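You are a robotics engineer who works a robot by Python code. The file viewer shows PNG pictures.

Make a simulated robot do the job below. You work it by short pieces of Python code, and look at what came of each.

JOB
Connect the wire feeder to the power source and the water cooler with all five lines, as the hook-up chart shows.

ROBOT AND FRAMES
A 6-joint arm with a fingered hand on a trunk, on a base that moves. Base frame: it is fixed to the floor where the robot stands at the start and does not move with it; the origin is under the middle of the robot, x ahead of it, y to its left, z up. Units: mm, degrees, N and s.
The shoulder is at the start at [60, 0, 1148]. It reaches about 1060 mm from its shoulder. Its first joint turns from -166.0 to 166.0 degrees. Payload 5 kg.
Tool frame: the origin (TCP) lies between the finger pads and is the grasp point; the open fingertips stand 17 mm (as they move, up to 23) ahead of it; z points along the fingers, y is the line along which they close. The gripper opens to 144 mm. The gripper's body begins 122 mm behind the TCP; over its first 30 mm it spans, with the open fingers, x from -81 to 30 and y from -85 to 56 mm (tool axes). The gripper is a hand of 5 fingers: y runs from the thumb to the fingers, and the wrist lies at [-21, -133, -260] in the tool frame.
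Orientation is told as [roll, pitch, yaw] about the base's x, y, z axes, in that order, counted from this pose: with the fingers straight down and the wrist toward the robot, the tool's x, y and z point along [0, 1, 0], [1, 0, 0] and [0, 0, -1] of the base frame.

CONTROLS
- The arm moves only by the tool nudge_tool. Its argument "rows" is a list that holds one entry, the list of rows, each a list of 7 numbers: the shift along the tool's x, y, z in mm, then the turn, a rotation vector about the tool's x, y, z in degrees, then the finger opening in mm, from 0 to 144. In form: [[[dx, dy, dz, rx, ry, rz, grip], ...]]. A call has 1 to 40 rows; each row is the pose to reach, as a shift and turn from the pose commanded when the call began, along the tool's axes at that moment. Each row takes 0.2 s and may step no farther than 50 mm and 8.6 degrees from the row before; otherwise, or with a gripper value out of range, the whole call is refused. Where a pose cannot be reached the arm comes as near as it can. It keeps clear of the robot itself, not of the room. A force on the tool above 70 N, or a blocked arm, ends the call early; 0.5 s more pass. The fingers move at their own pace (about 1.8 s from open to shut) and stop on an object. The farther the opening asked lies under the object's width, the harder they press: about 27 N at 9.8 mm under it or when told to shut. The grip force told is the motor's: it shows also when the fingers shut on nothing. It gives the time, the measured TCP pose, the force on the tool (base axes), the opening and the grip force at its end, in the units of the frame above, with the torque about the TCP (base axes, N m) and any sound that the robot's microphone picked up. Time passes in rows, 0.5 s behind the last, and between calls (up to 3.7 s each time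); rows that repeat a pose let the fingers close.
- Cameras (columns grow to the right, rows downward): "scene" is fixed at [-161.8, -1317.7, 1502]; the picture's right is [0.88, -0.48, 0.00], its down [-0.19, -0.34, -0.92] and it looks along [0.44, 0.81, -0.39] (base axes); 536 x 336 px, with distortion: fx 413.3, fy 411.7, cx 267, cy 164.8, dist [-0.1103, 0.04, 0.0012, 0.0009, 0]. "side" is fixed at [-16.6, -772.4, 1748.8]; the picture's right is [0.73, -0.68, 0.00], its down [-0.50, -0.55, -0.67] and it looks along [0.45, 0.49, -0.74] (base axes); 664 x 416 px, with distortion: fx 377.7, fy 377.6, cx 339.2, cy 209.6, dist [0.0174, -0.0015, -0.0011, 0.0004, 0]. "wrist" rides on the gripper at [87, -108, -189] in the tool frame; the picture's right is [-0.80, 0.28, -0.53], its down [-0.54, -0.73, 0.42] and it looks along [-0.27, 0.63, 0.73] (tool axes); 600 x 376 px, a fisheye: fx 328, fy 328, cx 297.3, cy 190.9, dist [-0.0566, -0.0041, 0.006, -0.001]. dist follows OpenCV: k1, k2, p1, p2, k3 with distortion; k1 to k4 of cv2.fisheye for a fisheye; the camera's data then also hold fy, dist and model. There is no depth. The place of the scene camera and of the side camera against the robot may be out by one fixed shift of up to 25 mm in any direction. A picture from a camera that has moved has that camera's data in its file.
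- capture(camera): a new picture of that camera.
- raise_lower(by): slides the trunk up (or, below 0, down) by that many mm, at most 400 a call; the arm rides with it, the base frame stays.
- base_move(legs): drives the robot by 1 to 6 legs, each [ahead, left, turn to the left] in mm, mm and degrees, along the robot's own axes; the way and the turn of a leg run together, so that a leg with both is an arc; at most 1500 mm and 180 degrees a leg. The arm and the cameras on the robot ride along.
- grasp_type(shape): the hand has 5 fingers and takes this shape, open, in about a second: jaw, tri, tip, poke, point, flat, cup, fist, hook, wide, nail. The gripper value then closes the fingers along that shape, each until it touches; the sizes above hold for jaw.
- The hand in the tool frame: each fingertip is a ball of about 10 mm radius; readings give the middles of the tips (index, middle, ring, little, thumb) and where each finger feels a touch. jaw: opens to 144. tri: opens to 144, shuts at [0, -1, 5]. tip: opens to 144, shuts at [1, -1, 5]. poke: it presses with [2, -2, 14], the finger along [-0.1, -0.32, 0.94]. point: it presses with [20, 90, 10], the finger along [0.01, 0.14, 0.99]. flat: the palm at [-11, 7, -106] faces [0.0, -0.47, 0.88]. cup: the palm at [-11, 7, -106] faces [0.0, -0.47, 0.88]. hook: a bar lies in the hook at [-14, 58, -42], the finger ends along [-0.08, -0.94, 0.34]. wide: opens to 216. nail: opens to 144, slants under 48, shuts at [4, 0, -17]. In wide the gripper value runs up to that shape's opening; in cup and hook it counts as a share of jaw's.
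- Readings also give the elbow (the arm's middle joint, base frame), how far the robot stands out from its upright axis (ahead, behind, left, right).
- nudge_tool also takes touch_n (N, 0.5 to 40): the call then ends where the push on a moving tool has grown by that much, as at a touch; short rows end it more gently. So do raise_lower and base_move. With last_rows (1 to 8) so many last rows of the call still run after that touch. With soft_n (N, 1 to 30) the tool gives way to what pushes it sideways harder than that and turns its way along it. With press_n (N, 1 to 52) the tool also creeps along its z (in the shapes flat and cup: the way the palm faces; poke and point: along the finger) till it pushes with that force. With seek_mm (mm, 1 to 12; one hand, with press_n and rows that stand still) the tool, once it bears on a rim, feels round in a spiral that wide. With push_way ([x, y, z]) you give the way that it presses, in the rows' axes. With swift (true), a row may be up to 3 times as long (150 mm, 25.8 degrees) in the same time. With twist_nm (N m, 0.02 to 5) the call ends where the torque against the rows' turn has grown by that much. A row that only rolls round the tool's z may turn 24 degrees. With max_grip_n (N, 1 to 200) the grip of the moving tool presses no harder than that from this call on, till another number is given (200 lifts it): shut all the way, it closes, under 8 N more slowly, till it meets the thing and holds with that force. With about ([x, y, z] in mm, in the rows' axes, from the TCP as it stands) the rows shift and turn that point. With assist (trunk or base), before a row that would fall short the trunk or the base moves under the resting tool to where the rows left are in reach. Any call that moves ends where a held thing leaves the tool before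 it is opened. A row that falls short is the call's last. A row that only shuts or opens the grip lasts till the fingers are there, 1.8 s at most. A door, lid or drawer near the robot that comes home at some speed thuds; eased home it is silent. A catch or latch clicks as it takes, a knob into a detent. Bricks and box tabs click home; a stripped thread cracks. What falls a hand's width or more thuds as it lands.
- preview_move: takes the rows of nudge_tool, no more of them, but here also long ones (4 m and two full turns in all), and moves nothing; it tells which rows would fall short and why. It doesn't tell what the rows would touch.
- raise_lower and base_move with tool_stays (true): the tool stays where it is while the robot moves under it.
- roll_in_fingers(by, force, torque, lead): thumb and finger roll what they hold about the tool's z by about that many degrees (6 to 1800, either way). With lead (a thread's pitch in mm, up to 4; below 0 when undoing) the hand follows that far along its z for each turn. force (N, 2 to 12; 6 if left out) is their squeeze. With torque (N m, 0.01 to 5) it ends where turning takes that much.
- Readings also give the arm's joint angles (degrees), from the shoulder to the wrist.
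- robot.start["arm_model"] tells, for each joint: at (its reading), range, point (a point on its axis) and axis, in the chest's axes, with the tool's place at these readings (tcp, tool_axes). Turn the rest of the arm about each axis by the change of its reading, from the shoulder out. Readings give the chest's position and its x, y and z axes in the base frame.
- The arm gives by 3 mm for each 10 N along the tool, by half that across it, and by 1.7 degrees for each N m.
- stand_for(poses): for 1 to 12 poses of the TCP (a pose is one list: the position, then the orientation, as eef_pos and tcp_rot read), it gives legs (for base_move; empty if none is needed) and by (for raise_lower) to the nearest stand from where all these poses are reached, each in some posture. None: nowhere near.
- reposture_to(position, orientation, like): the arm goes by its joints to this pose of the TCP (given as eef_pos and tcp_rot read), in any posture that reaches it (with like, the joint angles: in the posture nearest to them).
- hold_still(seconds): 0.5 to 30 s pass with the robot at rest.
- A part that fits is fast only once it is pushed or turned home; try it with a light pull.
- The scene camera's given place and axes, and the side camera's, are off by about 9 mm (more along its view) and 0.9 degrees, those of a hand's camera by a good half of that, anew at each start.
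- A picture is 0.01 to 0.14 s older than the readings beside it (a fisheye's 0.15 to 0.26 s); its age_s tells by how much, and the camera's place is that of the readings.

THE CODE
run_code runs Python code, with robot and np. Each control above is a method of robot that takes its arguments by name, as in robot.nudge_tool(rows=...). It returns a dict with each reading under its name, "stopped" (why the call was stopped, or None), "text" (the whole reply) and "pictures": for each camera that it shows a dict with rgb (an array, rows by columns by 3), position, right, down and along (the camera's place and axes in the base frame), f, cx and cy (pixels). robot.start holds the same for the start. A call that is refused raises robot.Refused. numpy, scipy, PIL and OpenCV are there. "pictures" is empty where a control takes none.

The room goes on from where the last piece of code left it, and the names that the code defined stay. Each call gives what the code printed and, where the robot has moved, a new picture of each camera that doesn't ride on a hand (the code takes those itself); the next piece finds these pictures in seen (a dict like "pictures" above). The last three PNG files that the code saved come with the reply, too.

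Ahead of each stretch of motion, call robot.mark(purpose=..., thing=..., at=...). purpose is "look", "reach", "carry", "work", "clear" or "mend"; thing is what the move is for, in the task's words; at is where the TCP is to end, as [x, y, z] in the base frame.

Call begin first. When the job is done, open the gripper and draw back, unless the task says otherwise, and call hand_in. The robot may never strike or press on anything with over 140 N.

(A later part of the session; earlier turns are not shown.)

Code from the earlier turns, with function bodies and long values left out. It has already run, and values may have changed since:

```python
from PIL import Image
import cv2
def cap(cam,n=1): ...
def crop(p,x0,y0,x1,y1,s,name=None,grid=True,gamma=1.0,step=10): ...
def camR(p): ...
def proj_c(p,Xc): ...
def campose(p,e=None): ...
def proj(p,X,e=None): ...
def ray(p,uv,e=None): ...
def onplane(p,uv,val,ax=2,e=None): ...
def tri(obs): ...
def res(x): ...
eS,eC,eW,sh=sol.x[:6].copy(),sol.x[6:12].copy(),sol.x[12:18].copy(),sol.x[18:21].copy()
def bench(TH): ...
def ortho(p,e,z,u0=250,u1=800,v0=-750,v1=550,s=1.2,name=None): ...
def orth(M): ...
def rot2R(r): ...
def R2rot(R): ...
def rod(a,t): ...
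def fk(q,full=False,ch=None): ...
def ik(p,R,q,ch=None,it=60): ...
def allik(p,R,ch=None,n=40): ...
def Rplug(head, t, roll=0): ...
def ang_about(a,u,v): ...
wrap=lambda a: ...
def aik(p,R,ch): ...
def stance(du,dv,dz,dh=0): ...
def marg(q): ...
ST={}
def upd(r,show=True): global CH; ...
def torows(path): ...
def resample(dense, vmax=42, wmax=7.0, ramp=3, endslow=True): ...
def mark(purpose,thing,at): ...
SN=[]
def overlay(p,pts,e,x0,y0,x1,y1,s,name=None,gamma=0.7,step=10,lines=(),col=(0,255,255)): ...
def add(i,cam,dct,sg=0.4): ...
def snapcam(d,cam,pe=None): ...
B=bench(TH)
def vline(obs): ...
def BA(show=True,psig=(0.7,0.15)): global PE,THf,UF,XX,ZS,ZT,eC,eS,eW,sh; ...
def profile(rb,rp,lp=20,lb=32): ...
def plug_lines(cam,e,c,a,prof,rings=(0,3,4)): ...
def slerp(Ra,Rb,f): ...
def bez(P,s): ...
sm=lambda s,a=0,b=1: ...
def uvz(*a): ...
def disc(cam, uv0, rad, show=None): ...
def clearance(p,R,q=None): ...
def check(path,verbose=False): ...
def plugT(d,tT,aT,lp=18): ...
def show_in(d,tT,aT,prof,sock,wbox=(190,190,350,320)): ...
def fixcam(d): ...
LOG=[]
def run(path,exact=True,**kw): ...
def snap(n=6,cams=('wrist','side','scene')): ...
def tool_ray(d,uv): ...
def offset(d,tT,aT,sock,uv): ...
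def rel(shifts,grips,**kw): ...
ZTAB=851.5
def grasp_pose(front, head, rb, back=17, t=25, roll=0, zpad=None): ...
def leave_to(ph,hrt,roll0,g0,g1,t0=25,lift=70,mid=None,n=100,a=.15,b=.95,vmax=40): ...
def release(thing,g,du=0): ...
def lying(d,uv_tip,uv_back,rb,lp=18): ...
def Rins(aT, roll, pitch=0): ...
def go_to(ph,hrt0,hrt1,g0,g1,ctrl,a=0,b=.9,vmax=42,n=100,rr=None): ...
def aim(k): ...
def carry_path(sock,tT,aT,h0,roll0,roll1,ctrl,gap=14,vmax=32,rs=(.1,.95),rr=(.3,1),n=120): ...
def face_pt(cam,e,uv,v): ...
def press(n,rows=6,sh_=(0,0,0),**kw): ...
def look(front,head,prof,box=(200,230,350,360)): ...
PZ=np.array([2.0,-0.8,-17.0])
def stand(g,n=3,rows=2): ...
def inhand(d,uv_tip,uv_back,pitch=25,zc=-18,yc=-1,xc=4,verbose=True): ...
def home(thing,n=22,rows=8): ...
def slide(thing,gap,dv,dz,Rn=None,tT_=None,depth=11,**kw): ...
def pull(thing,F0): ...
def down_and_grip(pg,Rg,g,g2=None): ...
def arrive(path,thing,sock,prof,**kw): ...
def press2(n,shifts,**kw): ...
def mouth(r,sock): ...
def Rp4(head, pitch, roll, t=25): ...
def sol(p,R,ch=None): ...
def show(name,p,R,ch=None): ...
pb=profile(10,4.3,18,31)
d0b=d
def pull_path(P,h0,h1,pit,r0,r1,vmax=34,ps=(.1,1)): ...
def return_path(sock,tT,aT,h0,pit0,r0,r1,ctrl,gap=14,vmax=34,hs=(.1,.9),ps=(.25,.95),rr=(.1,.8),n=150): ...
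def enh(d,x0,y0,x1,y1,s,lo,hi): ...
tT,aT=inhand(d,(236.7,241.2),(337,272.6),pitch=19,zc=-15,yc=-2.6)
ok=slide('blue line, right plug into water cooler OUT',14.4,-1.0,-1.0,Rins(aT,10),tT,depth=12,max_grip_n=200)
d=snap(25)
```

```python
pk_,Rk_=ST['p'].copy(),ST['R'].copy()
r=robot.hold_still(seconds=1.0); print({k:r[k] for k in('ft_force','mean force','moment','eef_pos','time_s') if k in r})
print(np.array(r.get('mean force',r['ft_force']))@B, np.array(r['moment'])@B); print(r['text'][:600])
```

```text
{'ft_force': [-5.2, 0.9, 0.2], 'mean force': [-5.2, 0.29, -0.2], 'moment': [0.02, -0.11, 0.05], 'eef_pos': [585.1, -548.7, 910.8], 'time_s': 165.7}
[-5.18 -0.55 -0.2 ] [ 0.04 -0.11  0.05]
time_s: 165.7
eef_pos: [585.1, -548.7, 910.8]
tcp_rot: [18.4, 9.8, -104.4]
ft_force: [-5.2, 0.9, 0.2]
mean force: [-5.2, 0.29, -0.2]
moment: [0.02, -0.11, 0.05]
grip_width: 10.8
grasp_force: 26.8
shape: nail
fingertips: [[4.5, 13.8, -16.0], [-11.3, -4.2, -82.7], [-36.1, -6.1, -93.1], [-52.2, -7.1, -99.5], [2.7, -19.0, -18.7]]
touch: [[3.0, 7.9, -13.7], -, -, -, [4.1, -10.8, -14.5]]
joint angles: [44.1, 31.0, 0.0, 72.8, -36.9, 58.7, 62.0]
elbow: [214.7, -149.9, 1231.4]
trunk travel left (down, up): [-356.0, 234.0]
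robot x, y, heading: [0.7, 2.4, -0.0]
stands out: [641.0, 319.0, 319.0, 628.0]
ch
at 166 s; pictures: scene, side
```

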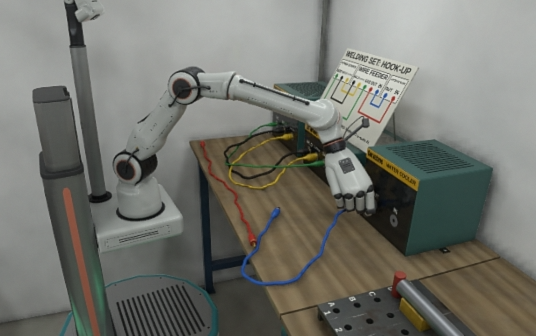

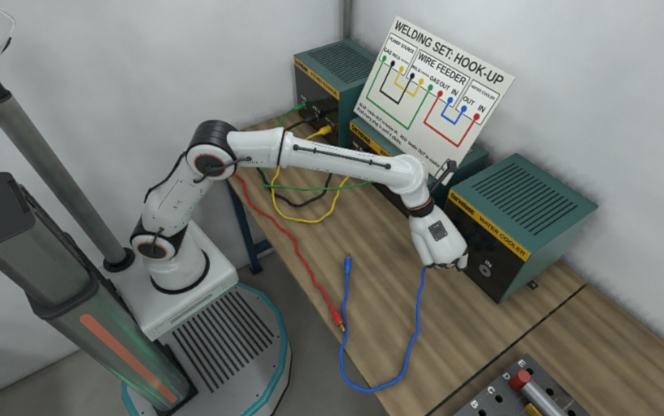

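```python
from scipy.ndimage import map_coordinates
def ring_arc(d,uv_tip,uv_back,rb=10,kind='blue',lim=0.86,show=None):
    im=d['wrist']['rgb'].astype(float); t=np.array(uv_tip,float); a=np.array(uv_back,float)-t; a/=np.linalg.norm(a); n=np.array([-a[1],a[0]])
    ch={'blue':(im[...,0]-im[...,2])/(im.sum(2)+30),'red':(im[...,1])/(im[...,0]+20),'green':(im[...,0]-im[...,1])/(im.sum(2)+30)}[kind]
    rp=rb*1.5; S=np.arange(-rp*lim,rp*lim+.01,0.5); L=np.arange(28,42,0.1); X=[]
    G=t+L[None,:,None]*a+S[:,None,None]*n; V=map_coordinates(ch,[G[...,1],G[...,0]],order=3)
    m=V[len(S)//3:2*len(S)//3].mean(0); i0=np.argmax(m[25:])+25
    for v in V:
        w=v[max(i0-25,0):i0+26]; l=L[max(i0-25,0):i0+26]; w=np.clip(w-(0.5*w.max()+0.5*w[-1]),0,None); X.append((w*l).sum()/max(w.sum(),1e-9))
    X=np.array(X); A=np.c_[np.ones_like(S),S,np.sqrt(1-(S/rp)**2)]; co=np.linalg.lstsq(A,X,rcond=None)[0]
    return co,(X-A@co).std(),V
def model_arc(d,uv_tip,uv_back,pitch,zc,yc,rb=10):
    T,a=inhand(d,uv_tip,uv_back,pitch=pitch,zc=zc,yc=yc,verbose=False); t,_=tool_ray(d,[uv_tip]); c=T-a*21.5; w=(t-c)/np.linalg.norm(t-c)
    return rb*1.5*(w@a)
print(len(SN)); 
for i in range(len(SN)-7,len(SN)): print(i,SN[i]['p']@B)
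ims=[]
cases=[(d0b,(236.5,245.2),(338,271)),(SN[-5],(236.7,242.0),(337,272.5)),(SN[-3],(236.7,241.2),(337,272.6)),(SN[-1],(237.3,243.2),(337,271.8))]
for dd,a_,b_ in cases:
    co,res,V=ring_arc(dd,a_,b_); print((dd['p']@B).round(),co,'res %.2f'%res,[round(model_arc(dd,a_,b_,pt,-15,-2.6),2) for pt in(15,20,25)])
    ims.append(cv2.resize(np.clip((V-V.min())/(V.max()-V.min())*255,0,255).astype(np.uint8),(280,520)))
Image.fromarray(np.hstack(ims)).save('a.png')
```

```text
66
59 [ 510.2  -448.42  893.05]
60 [ 512.85 -450.57  846.13]
61 [ 438.63 -800.56 1335.79]
62 [ 649.78 -446.3   910.7 ]
63 [ 649.98 -446.26  910.55]
64 [ 665.33 -448.32  910.9 ]
65 [ 665.32 -448.23  910.85]
[ 513. -451.  846.] [33.21 -0.01 -0.18] res 0.04 [np.float64(2.21), np.float64(0.76), np.float64(-0.72)]
[ 439. -801. 1336.] [34.06 -0.01 -0.9 ] res 0.02 [np.float64(1.86), np.float64(0.4), np.float64(-1.1)]
[ 650. -446.  911.] [33.5  -0.03  0.14] res 0.04 [np.float64(1.8), np.float64(0.32), np.float64(-1.18)]
[ 665. -448.  911.] [33.64 -0.02  0.36] res 0.04 [np.float64(2.0), np.float64(0.54), np.float64(-0.95)]
at 166 s; pictures: a.png
```

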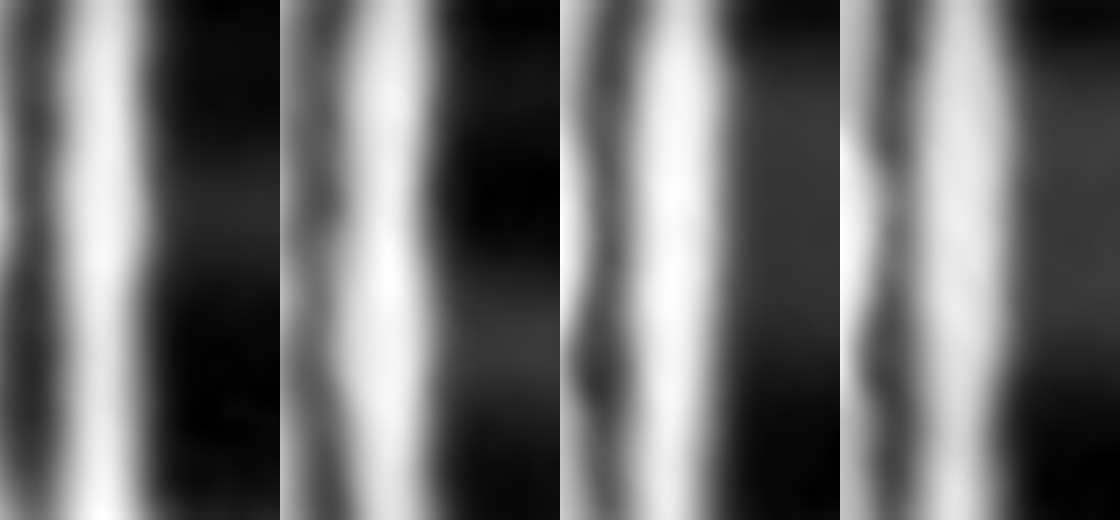

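```python
p0,Ra=ST['p'].copy(),ST['R'].copy()
path=[(p0+uvz(*s),Ra,0) for s in [(-2.2,0.5,0.8),(-1.5,1.2,1.8),(1.5,1.2,1.8),(4.5,1.2,1.8),(7.5,1.2,1.8),(10.5,1.2,1.8)]]
mark('mend','blue line, right plug into water cooler OUT',path[-1][0]+uvz(6,0,0))
r=run(path,touch_n=12,exact=False,max_grip_n=200); adv=((np.array(r['eef_pos'])-p0)@B); print('advance',adv)
d=snap(8); show_in(d,tT,aT,pb,'cO',wbox=(190,190,350,320))
```

```text
t 167.3 uvz [ 675.42 -445.54  913.7 ] q [ 44.  32.  70. -37.  60.  62.] F(uvz) [-3.81  1.    0.5 ] M [ 0.   -0.09  0.1 ] w 10.7 gf 27.1 chestz 946.8  
    {'touch': [[3.3, 7.5, -12.7], None, None, None, [6.6, -11.9, -12.9]], "joints allow a turn about the tool's z of": [40.0, -40.0]}
    read-aim [-0.39  1.48  1.05]
advance [10.11  2.68  2.85]
at 167 s; pictures: scene, side, a.png, b.png
```

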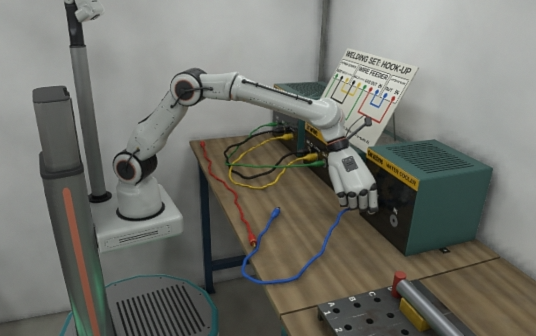

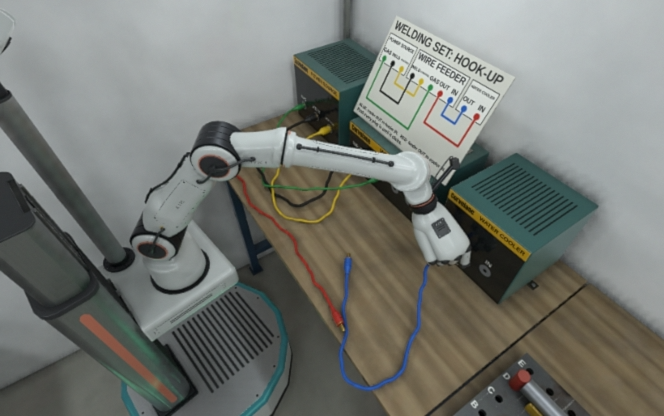

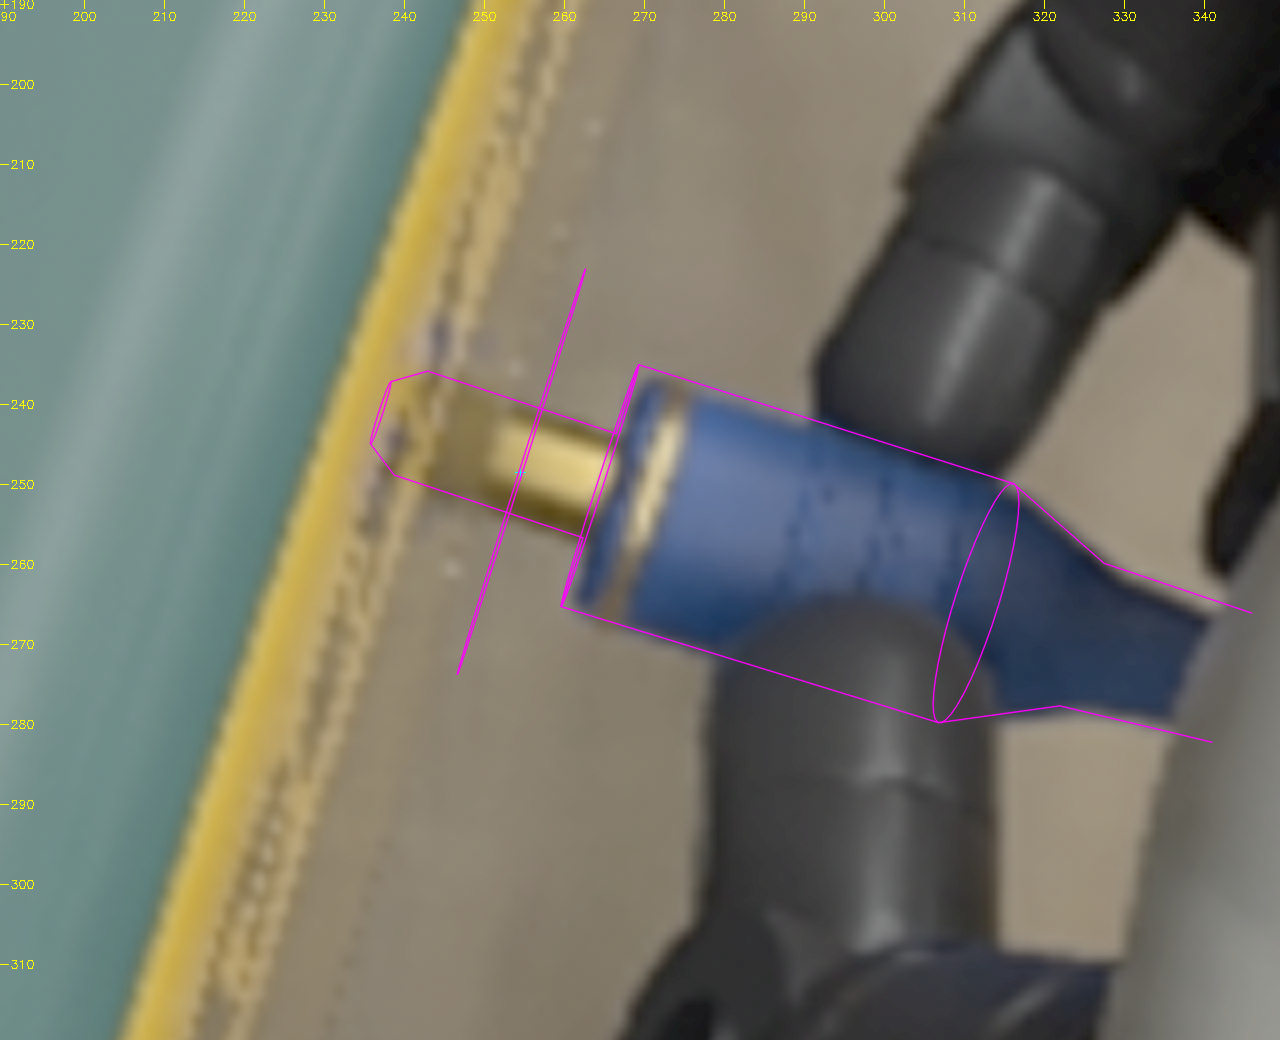

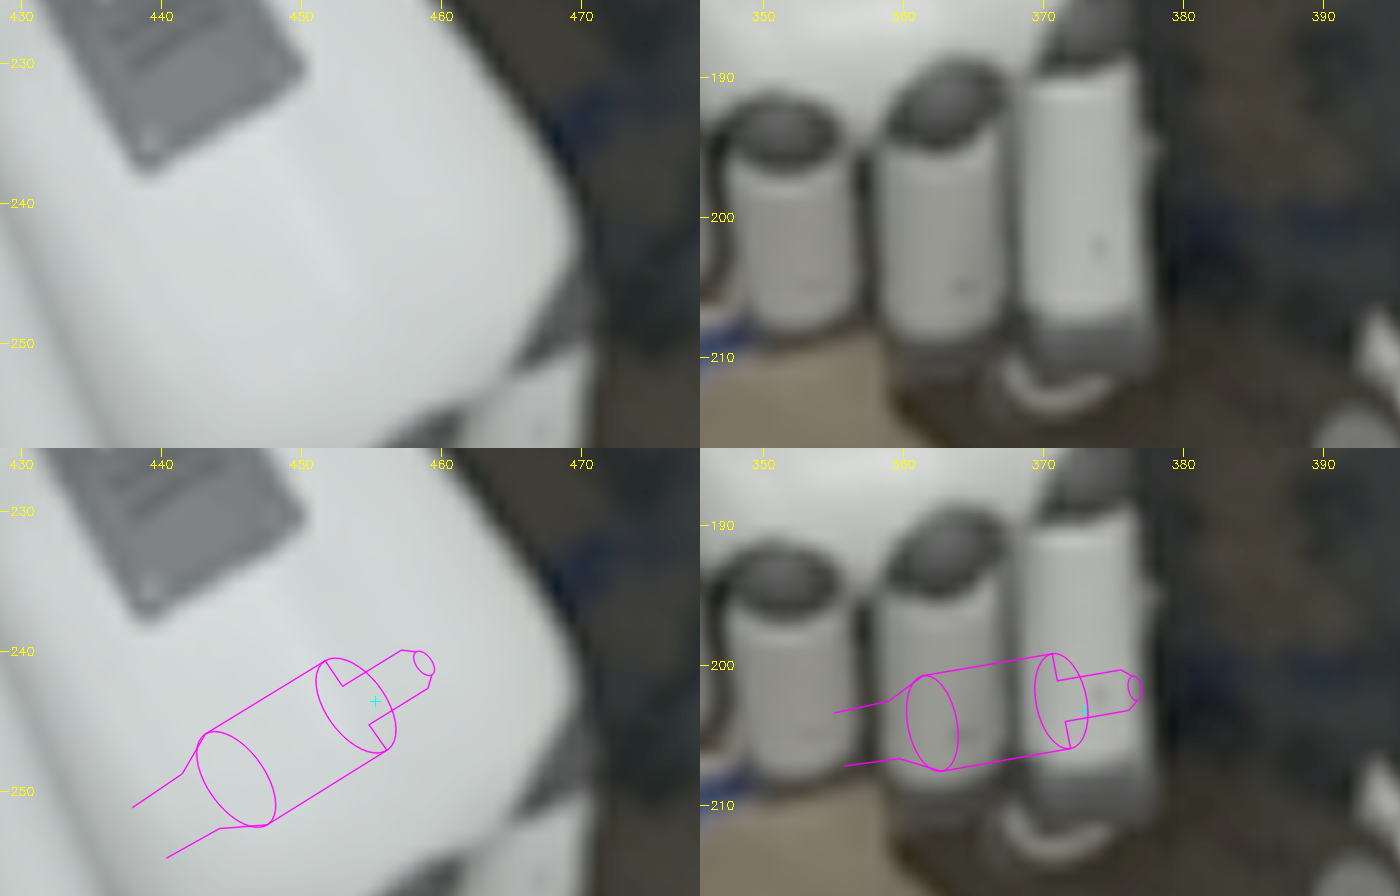

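```python
mark('work','blue line, right plug: press home in water cooler OUT',ST['p']+uvz(9,0,0))
home('blue line, right plug',22,9)
d=SN[-1]; T=d['p']+d['R']@tT; print('tip',T@B)
```

```text
t 169.4 uvz [ 687.18 -448.1   913.4 ] q [ 43.  34.  68. -38.  61.  62.] F(uvz) [-16.8    4.27   2.1 ] M [-0.06 -0.3   0.01] w 10.7 gf 27.1 chestz 948.9  
    {'mean force': [-12.65, 4.96, 1.34], 'touch': [[0.9, 7.0, -10.7], None, None, None, [4.2, -12.0, -12.0]], "joints allow a turn about the tool's z of": [30.0, -40.0], 'heard': 'snap'}
    moved [11.91 -2.43  0.26] [4.0, 14.1, -16.2] [0.6, -19.0, -19.4]
t 170.2 uvz [ 683.93 -446.8   913.6 ] q [ 43.  33.  69. -38.  61.  62.] F(uvz) [ 5.81 -1.49 -0.1 ] M [-0.01  0.02  0.04] w 10.1 gf 26.6 chestz 947.5  
    {'touch': [[1.2, 7.0, -11.4], None, None, None, [2.7, -10.7, -14.0]], "joints allow a turn about the tool's z of": [40.0, -40.0]}
    moved [-3.13  0.83  0.47]
tip [ 722.36 -446.43  928.97]
at 170 s; pictures: scene, side, a.png, b.png
```

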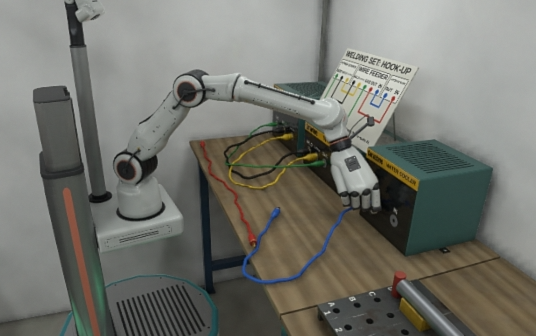

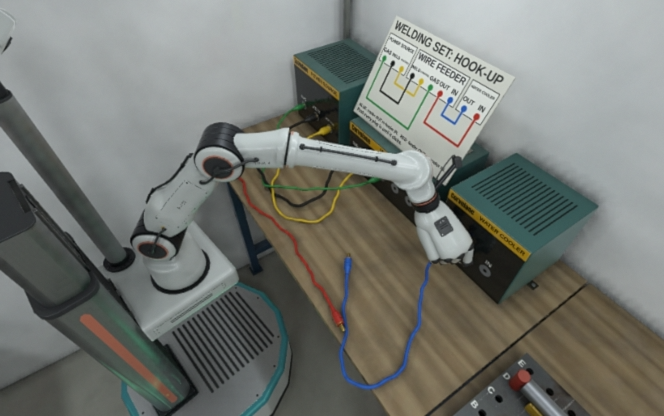

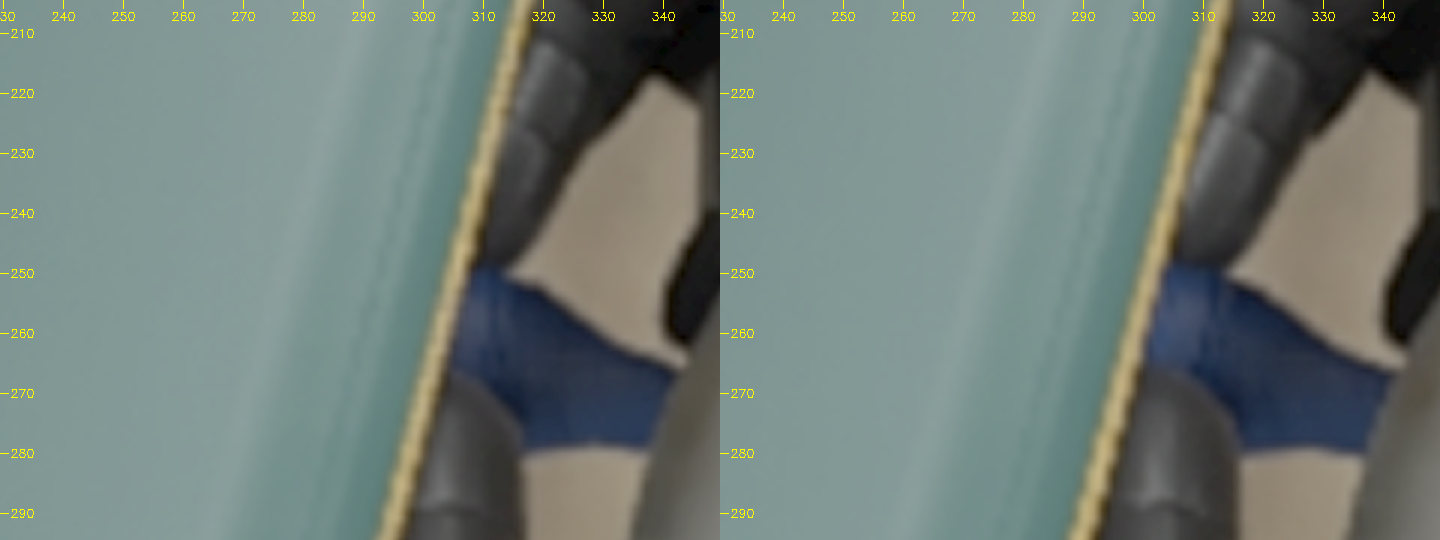

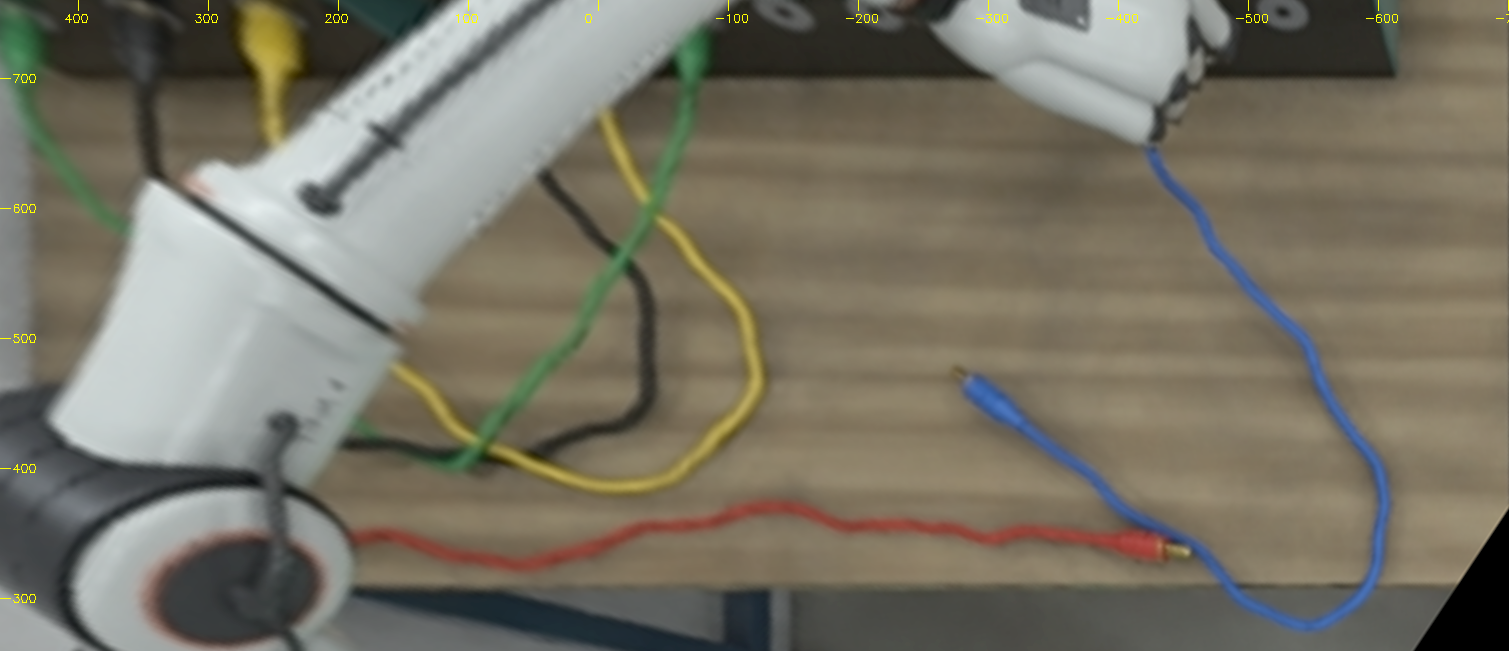

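```python
d=snap(12)
ortho(d['side'],eS,860,u0=290,u1=490,v0=-520,v1=-250,s=4,name='a.png')
ortho(d['scene'],eC,860,u0=290,u1=490,v0=-520,v1=-250,s=4,name='b.png')
for t_ in(25,18):
  for roll in(0,8,15):
    p,R=grasp_pose((362,388),84,10,back=22,t=t_,roll=roll,zpad=ZTAB+10.5); show('t%d r%d'%(t_,roll),p,R)
    mid=(uvz(520,0,1050),Rplug(45,25,10),30); hov=(p+[0,0,50],R,30)
    print('   ',robot.preview_move(rows=[torows([(ST['p']+uvz(-60,0,100),ST['R'],30),mid,hov,(p,R,30)])])['text'][:330].replace('\n',' | '))
```

```text
t25 r0 [361. 371. 846.] [-49. -15. 144. -70.  31. 116.] marg 3 {'wall': 33, 'table': 2}
    would fall short: row 3, 4 (row 3: the arm would meet the robot's body; short by 355.0 mm and 33.0 degrees; another posture of the arm reaches the last pose; with assist the robot looks for a place from which the rows are in reach) | fingertips at the last pose, as now bent (base frame): [[425.0, 303.0, 862.0], [396.0, 266.0, 916.
t25 r8 [359. 372. 846.] [-44. -14. 140. -45.  28.  93.] marg 7 {'wall': 36, 'table': 0}
    would fall short: row 3, 4 (row 3: the arm would meet the robot's body; short by 336.0 mm and 30.0 degrees; another posture of the arm reaches the last pose; with assist the robot looks for a place from which the rows are in reach) | fingertips at the last pose, as now bent (base frame): [[424.0, 303.0, 860.0], [403.0, 264.0, 916.
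t25 r15 [357. 372. 846.] [-40. -13. 137. -25.  30.  72.] marg 10 {'wall': 38, 'table': -2}
    would fall short: row 3, 4 (row 3: the arm would meet the robot's body; short by 307.0 mm and 28.0 degrees; another posture of the arm reaches the last pose; with assist the robot looks for a place from which the rows are in reach) | fingertips at the last pose, as now bent (base frame): [[424.0, 303.0, 858.0], [409.0, 262.0, 915.
t18 r0 [361. 369. 845.] [-51. -12. 139. -65.  39. 104.] marg 8 {'wall': 10, 'table': 2}
    would fall short: row 3, 4 (row 3: the arm would meet the robot's body; short by 348.0 mm and 33.0 degrees; another posture of the arm reaches the last pose; with assist the robot looks for a place from which the rows are in reach) | fingertips at the last pose, as now bent (base frame): [[424.0, 303.0, 862.0], [398.0, 272.0, 920.
t18 r8 [359. 370. 845.] [-46. -11. 136. -45.  37.  85.] marg 11 {'wall': 13, 'table': 0}
    would fall short: row 3, 4 (row 3: the arm would meet the robot's body; short by 322.0 mm and 30.0 degrees; another posture of the arm reaches the last pose; with assist the robot looks for a place from which the rows are in reach) | fingertips at the last pose, as now bent (base frame): [[424.0, 303.0, 860.0], [406.0, 270.0, 920.
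t18 r15 [356. 370. 846.] [-42. -10. 133. -30.  39.  69.] marg 14 {'wall': 15, 'table': -2}
    every row is in reach | fingertips at the last pose, as now bent (base frame): [[424.0, 303.0, 858.0], [412.0, 268.0, 919.0], [404.0, 244.0, 922.0], [399.0, 227.0, 924.0], [393.0, 308.0, 868.0]]
at 170 s; pictures: scene, side, a.png, b.png
```

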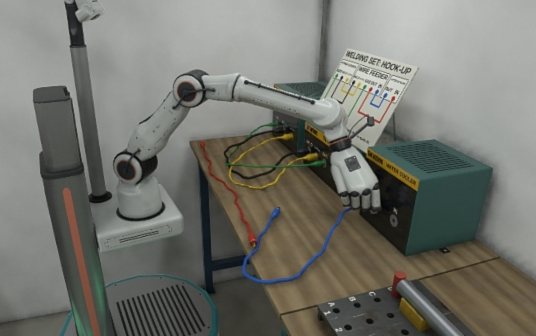

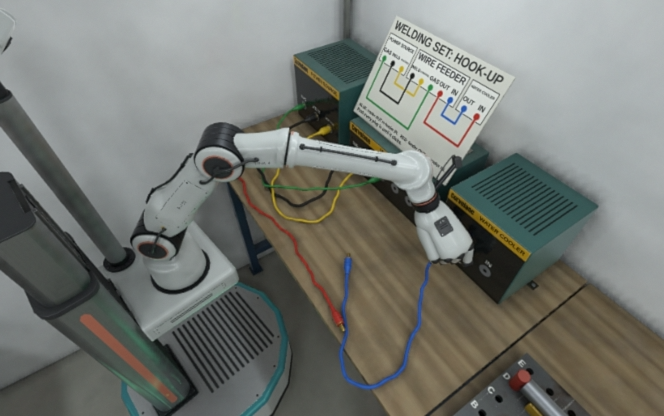

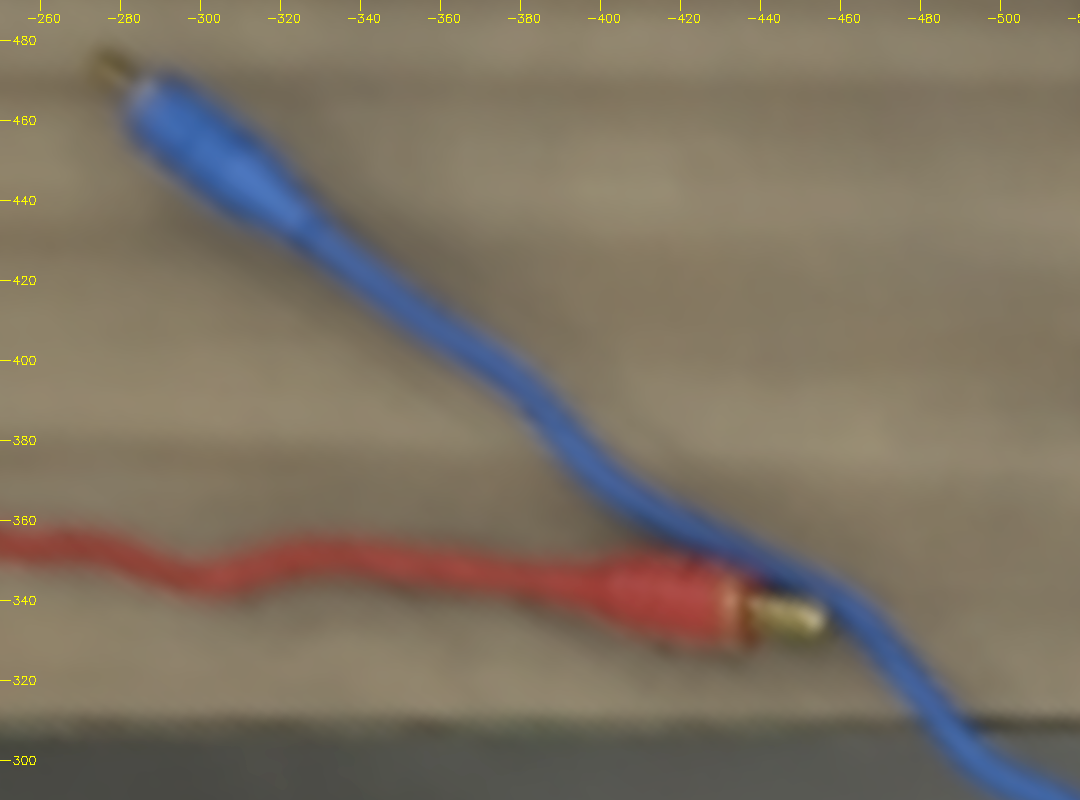

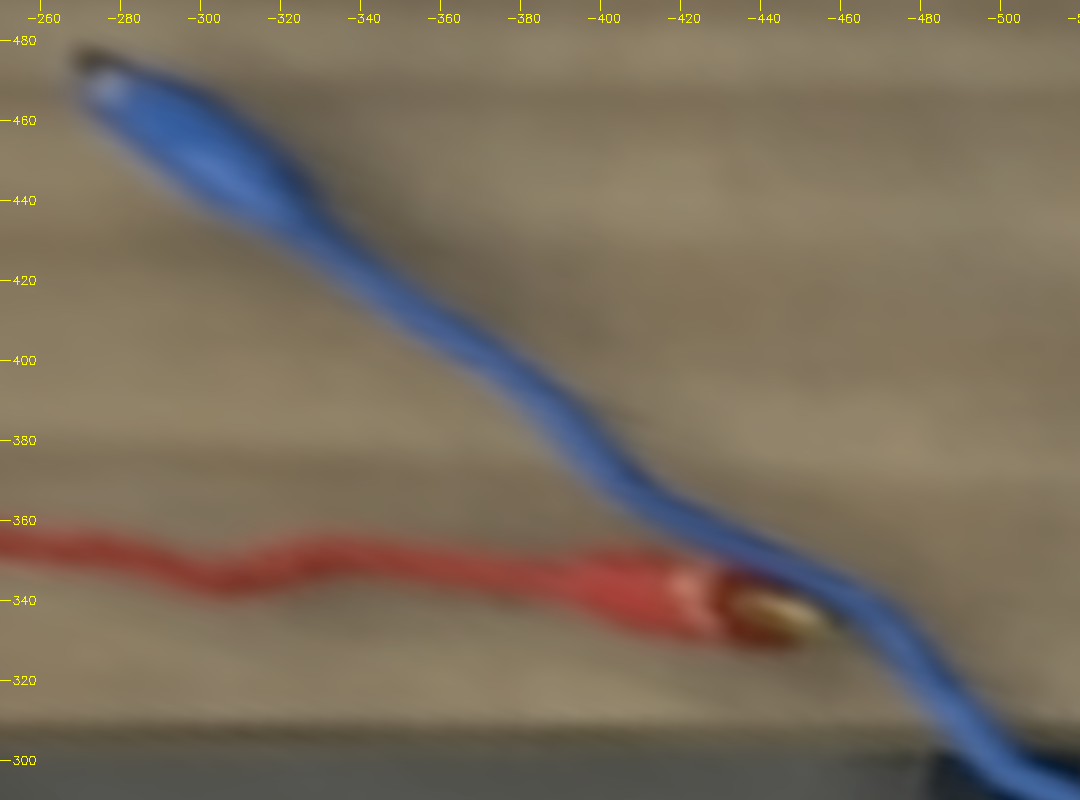

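```python
fr,hr=np.array([337.5,-436.]),-96
pg,Rg=grasp_pose(fr,hr,10,back=22,roll=2,zpad=ZTAB+10.5)
dirr=uvz(np.cos(np.radians(hr)),np.sin(np.radians(hr)),0)
ph=pg-42*dirr+[0,0,50]
path=leave_to(ph,(hr,25,2),10,30,33,lift=80,mid=[uvz(500,-400,1010)],a=.2,b=.95,vmax=40)[1:]
check(path); t=robot.preview_move(rows=[torows(path)])['text']; assert t.startswith('every'),t
r=release('blue line, right plug',30)
path=leave_to(ph,(hr,25,2),10,30,33,lift=80,mid=[uvz(500,-400,1010)],a=.2,b=.95,vmax=40)[1:]
mark('reach','red line, right plug',pg)
r=run(path,exact=False)
d=look(fr,hr,pb,box=(160,190,340,340))
ortho(d['side'],eS,858,u0=260,u1=760,v0=-700,v1=460,s=1.3,name='c.png')
```

```text
rows 19 ik err 0.0 margin 35 maxstep 11 end q [ 42.  13. 105. -68. 107. 137.] {'cooler': 10, 'chart': 61, 'table': 52}
t 172.5 uvz [ 682.74 -446.28  913.3 ] q [ 43.  34.  68. -38.  61.  62.] F(uvz) [ 0.96  0.97 -0.7 ] M [ 0.01  0.03 -0.01] w 31.1 gf 0.1 chestz 947.9  
    {'mean force': [1.03, -0.22, -0.01], "joints allow a turn about the tool's z of": [40.0, -40.0]}
    moved [-1.36  0.32  0.25]
t 177.3 uvz [ 340.61 -379.83  894.3 ] q [ 42.  13. 105. -68. 106. 138.] F(uvz) [ 0.28  0.15 -0.1 ] M [-0.    0.03  0.  ] w 31.8 gf 0.1 chestz 947.9  
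    {"joints allow a turn about the tool's z of": [60.0, -140.0]}
    read-aim [-2.79 -2.16 -1.43]
at 177 s; pictures: scene, side, b.png, a.png, c.png
```

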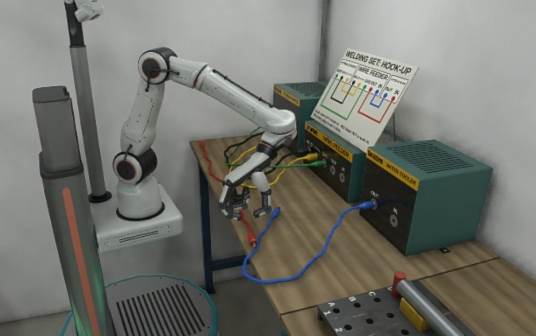

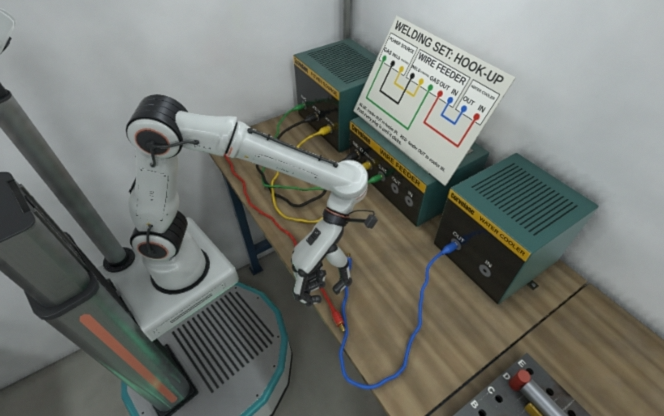

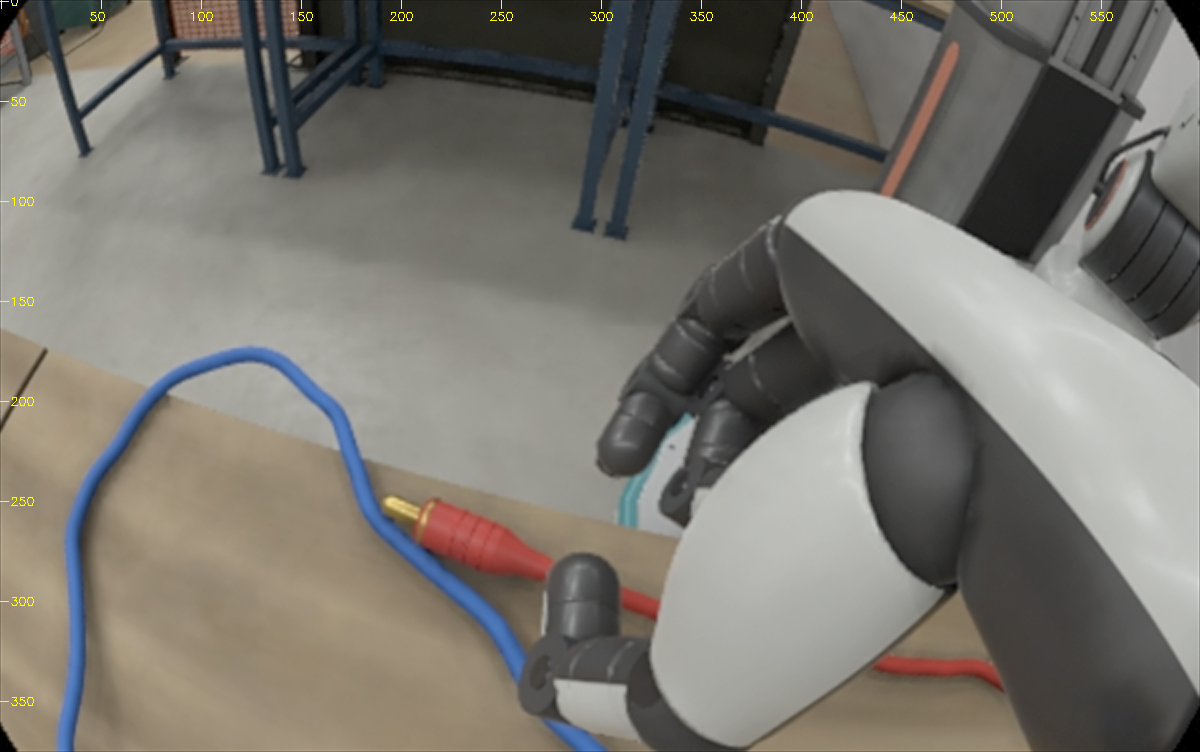

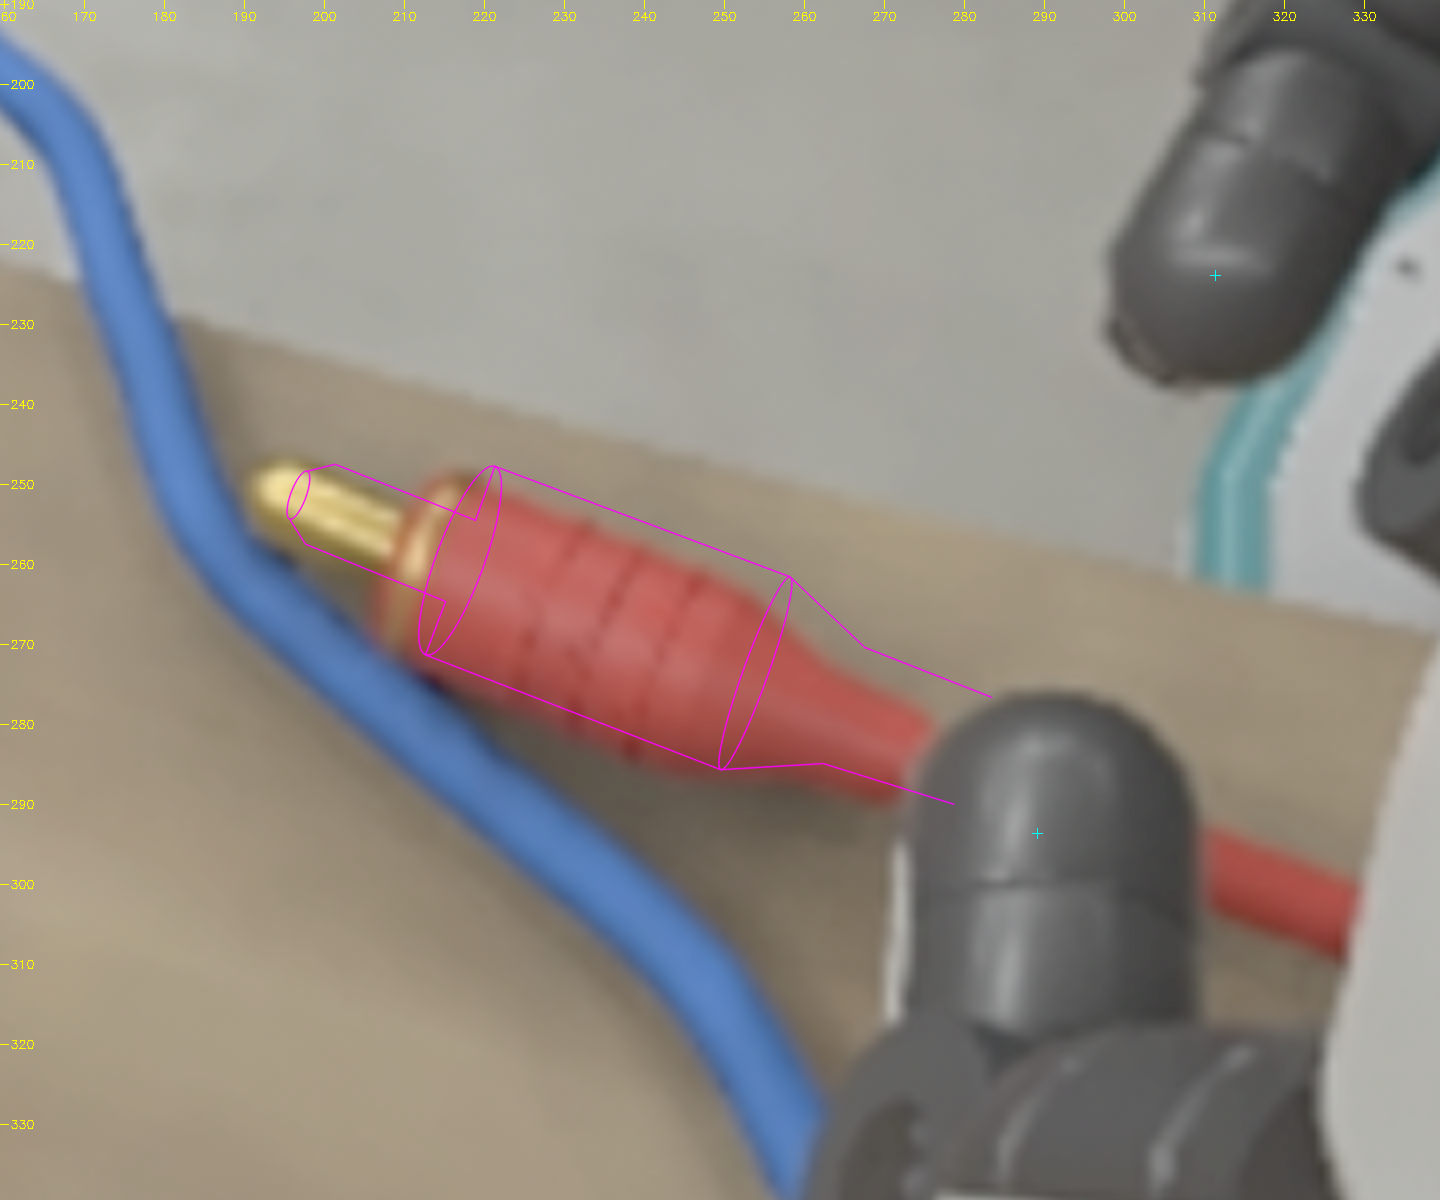

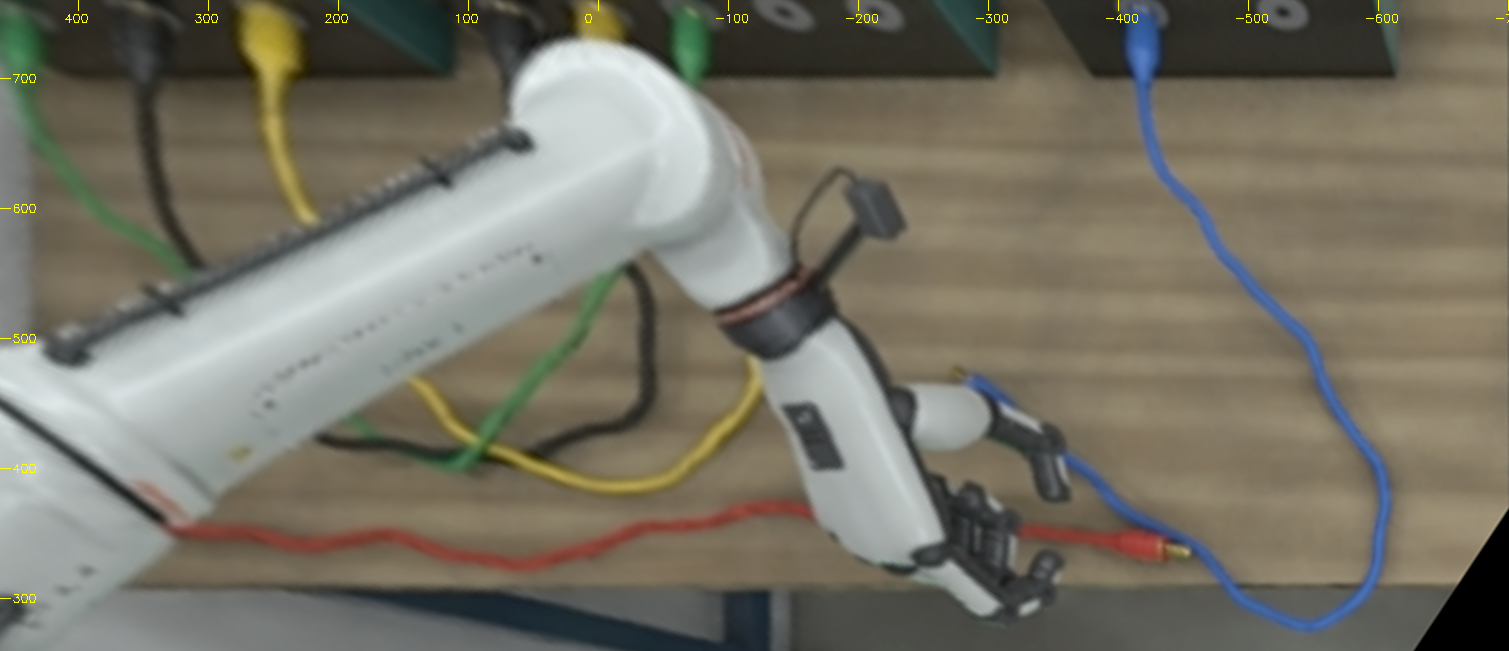

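```python
d=snap(8)
fr,hr=lying(d,(190.8,250.2),(262,279.3),10); h=np.radians(hr)
overlay(d['wrist'],[],eW,180,230,290,310,11,'a.png',lines=plug_lines(d['wrist'],eW,uvz(fr[0],fr[1],ZTAB+10),uvz(np.cos(h),np.sin(h),0),pb),gamma=0.6)
C=onplane(d['wrist'],[(186,258),(200,272),(220,288),(235,299),(245,308),(253,320),(259,331),(276,361),(295,374)],ZTAB+4.5,e=eW)@B
ax=np.array([np.cos(h),np.sin(h)]); lf=np.array([-ax[1],ax[0]])
print(np.c_[-(C[:,:2]-fr[:2])@ax,(C[:,:2]-fr[:2])@lf].round(1))
C=onplane(d['wrist'],[(274,284.5),(312,298.5),(328,305)],ZTAB+5.5,e=eW)@B; print(np.c_[-(C[:,:2]-fr[:2])@ax,(C[:,:2]-fr[:2])@lf].round(1))
print(ST['r']['fingertips'], ST['p']@B)
```

```text
front [ 338.5  -441.16  861.5 ] head -97.0
[[-20.5   6. ]
 [ -4.6  12.1]
 [ 15.5  17.7]
 [ 29.6  21.4]
 [ 39.3  25.1]
 [ 48.2  31.7]
 [ 55.4  38.2]
 [ 74.8  55.8]
 [ 90.9  60.8]]
[[53.  -1.1]
 [84.2 -0.6]
 [97.6  0.4]]
[[2.9, 27.0, -15.8], [-11.8, -5.2, -66.7], [-35.3, -10.0, -79.2], [-51.0, -12.2, -88.5], [2.9, -26.8, -18.1]] [ 341.05 -380.01  894.15]
at 177 s; pictures: a.png
```

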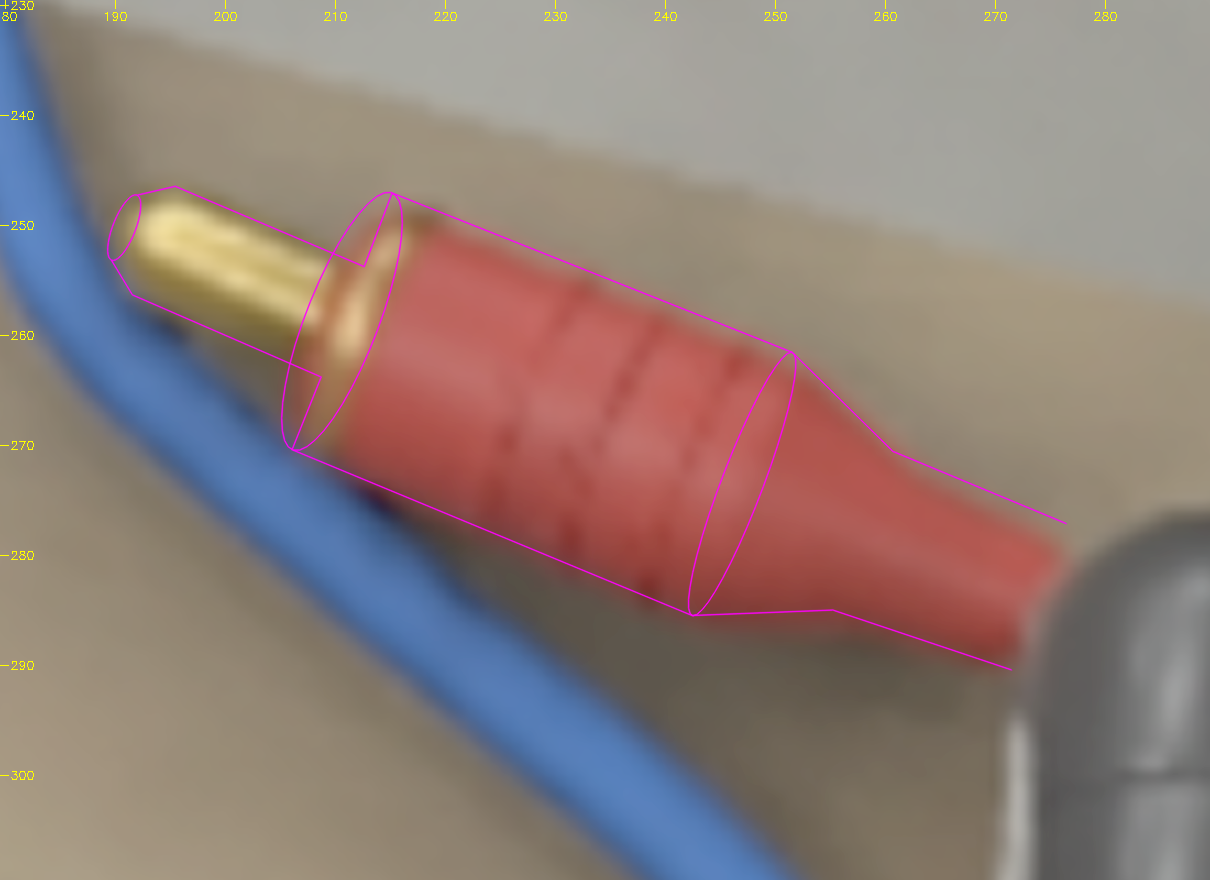

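```python
fr=fr+np.array([0.3,0,0]); dirr=uvz(np.cos(h),np.sin(h),0)
pg,Rg=grasp_pose(fr,hr,10,back=22.5,roll=-1.5,zpad=ZTAB+10.6)
p0,Ra=ST['p'].copy(),ST['R'].copy(); pb_=pg-46*dirr
dense=[(bez([p0,pb_+[0,0,12]-6*dirr,pb_-6*dirr,pb_-4*dirr+[0,0,-2],pb_+[0,0,0],pb_+8*dirr],s),slerp(Ra,Rg,sm(s,0,.4)),30) for s in np.linspace(0,1,40)]
dense+=[(pb_+x*dirr,Rg,30) for x in np.linspace(9,46,20)]
path=resample(dense,vmax=17,ramp=2)
for p,R,g in path: print(((p+R@PZ-uvz(*fr))@dirr).round(1),(p+R@PZ)[2].round(1)-ZTAB,end=' | ')
check(path); t=robot.preview_move(rows=[torows(path)])['text']; assert t.startswith('every'),t
mark('reach','red line, right plug',pg)
r=run(path); print((ST['p']+np.array(r['fingertips'])@ST['R'].T)[[0,4],2]-ZTAB)
d=snap(); overlay(d['wrist'],d['p']+d['tips']@d['R'].T,eW,190,180,370,376,6,'a.png',gamma=0.6,lines=plug_lines(d['wrist'],eW,uvz(fr[0],fr[1],ZTAB+10),dirr,pb))
```

```text
-67.6 53.700000000000045 | -70.1 41.10000000000002 | -72.4 26.100000000000023 | -71.0 11.299999999999955 | -56.0 10.600000000000023 | -40.8 10.600000000000023 | -27.8 10.600000000000023 | -22.5 10.600000000000023 | rows 8 ik err 0.0 margin 30 maxstep 3 end q [ 46.  23. 100. -70. 104. 138.] {'table': 1}
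t 179.3 uvz [ 341.01 -420.49  847.7 ] q [ 46.  22. 100. -69. 104. 138.] F(uvz) [-0.03  3.34  4.6 ] M [ 0.   -0.26  0.16] w 30.2 gf 0.0 chestz 947.0  
    {"joints allow a turn about the tool's z of": [60.0, -140.0]}
    read-aim [1.35 3.52 1.83]
[11.92 13.91]
at 179 s; pictures: scene, side, a.png
```

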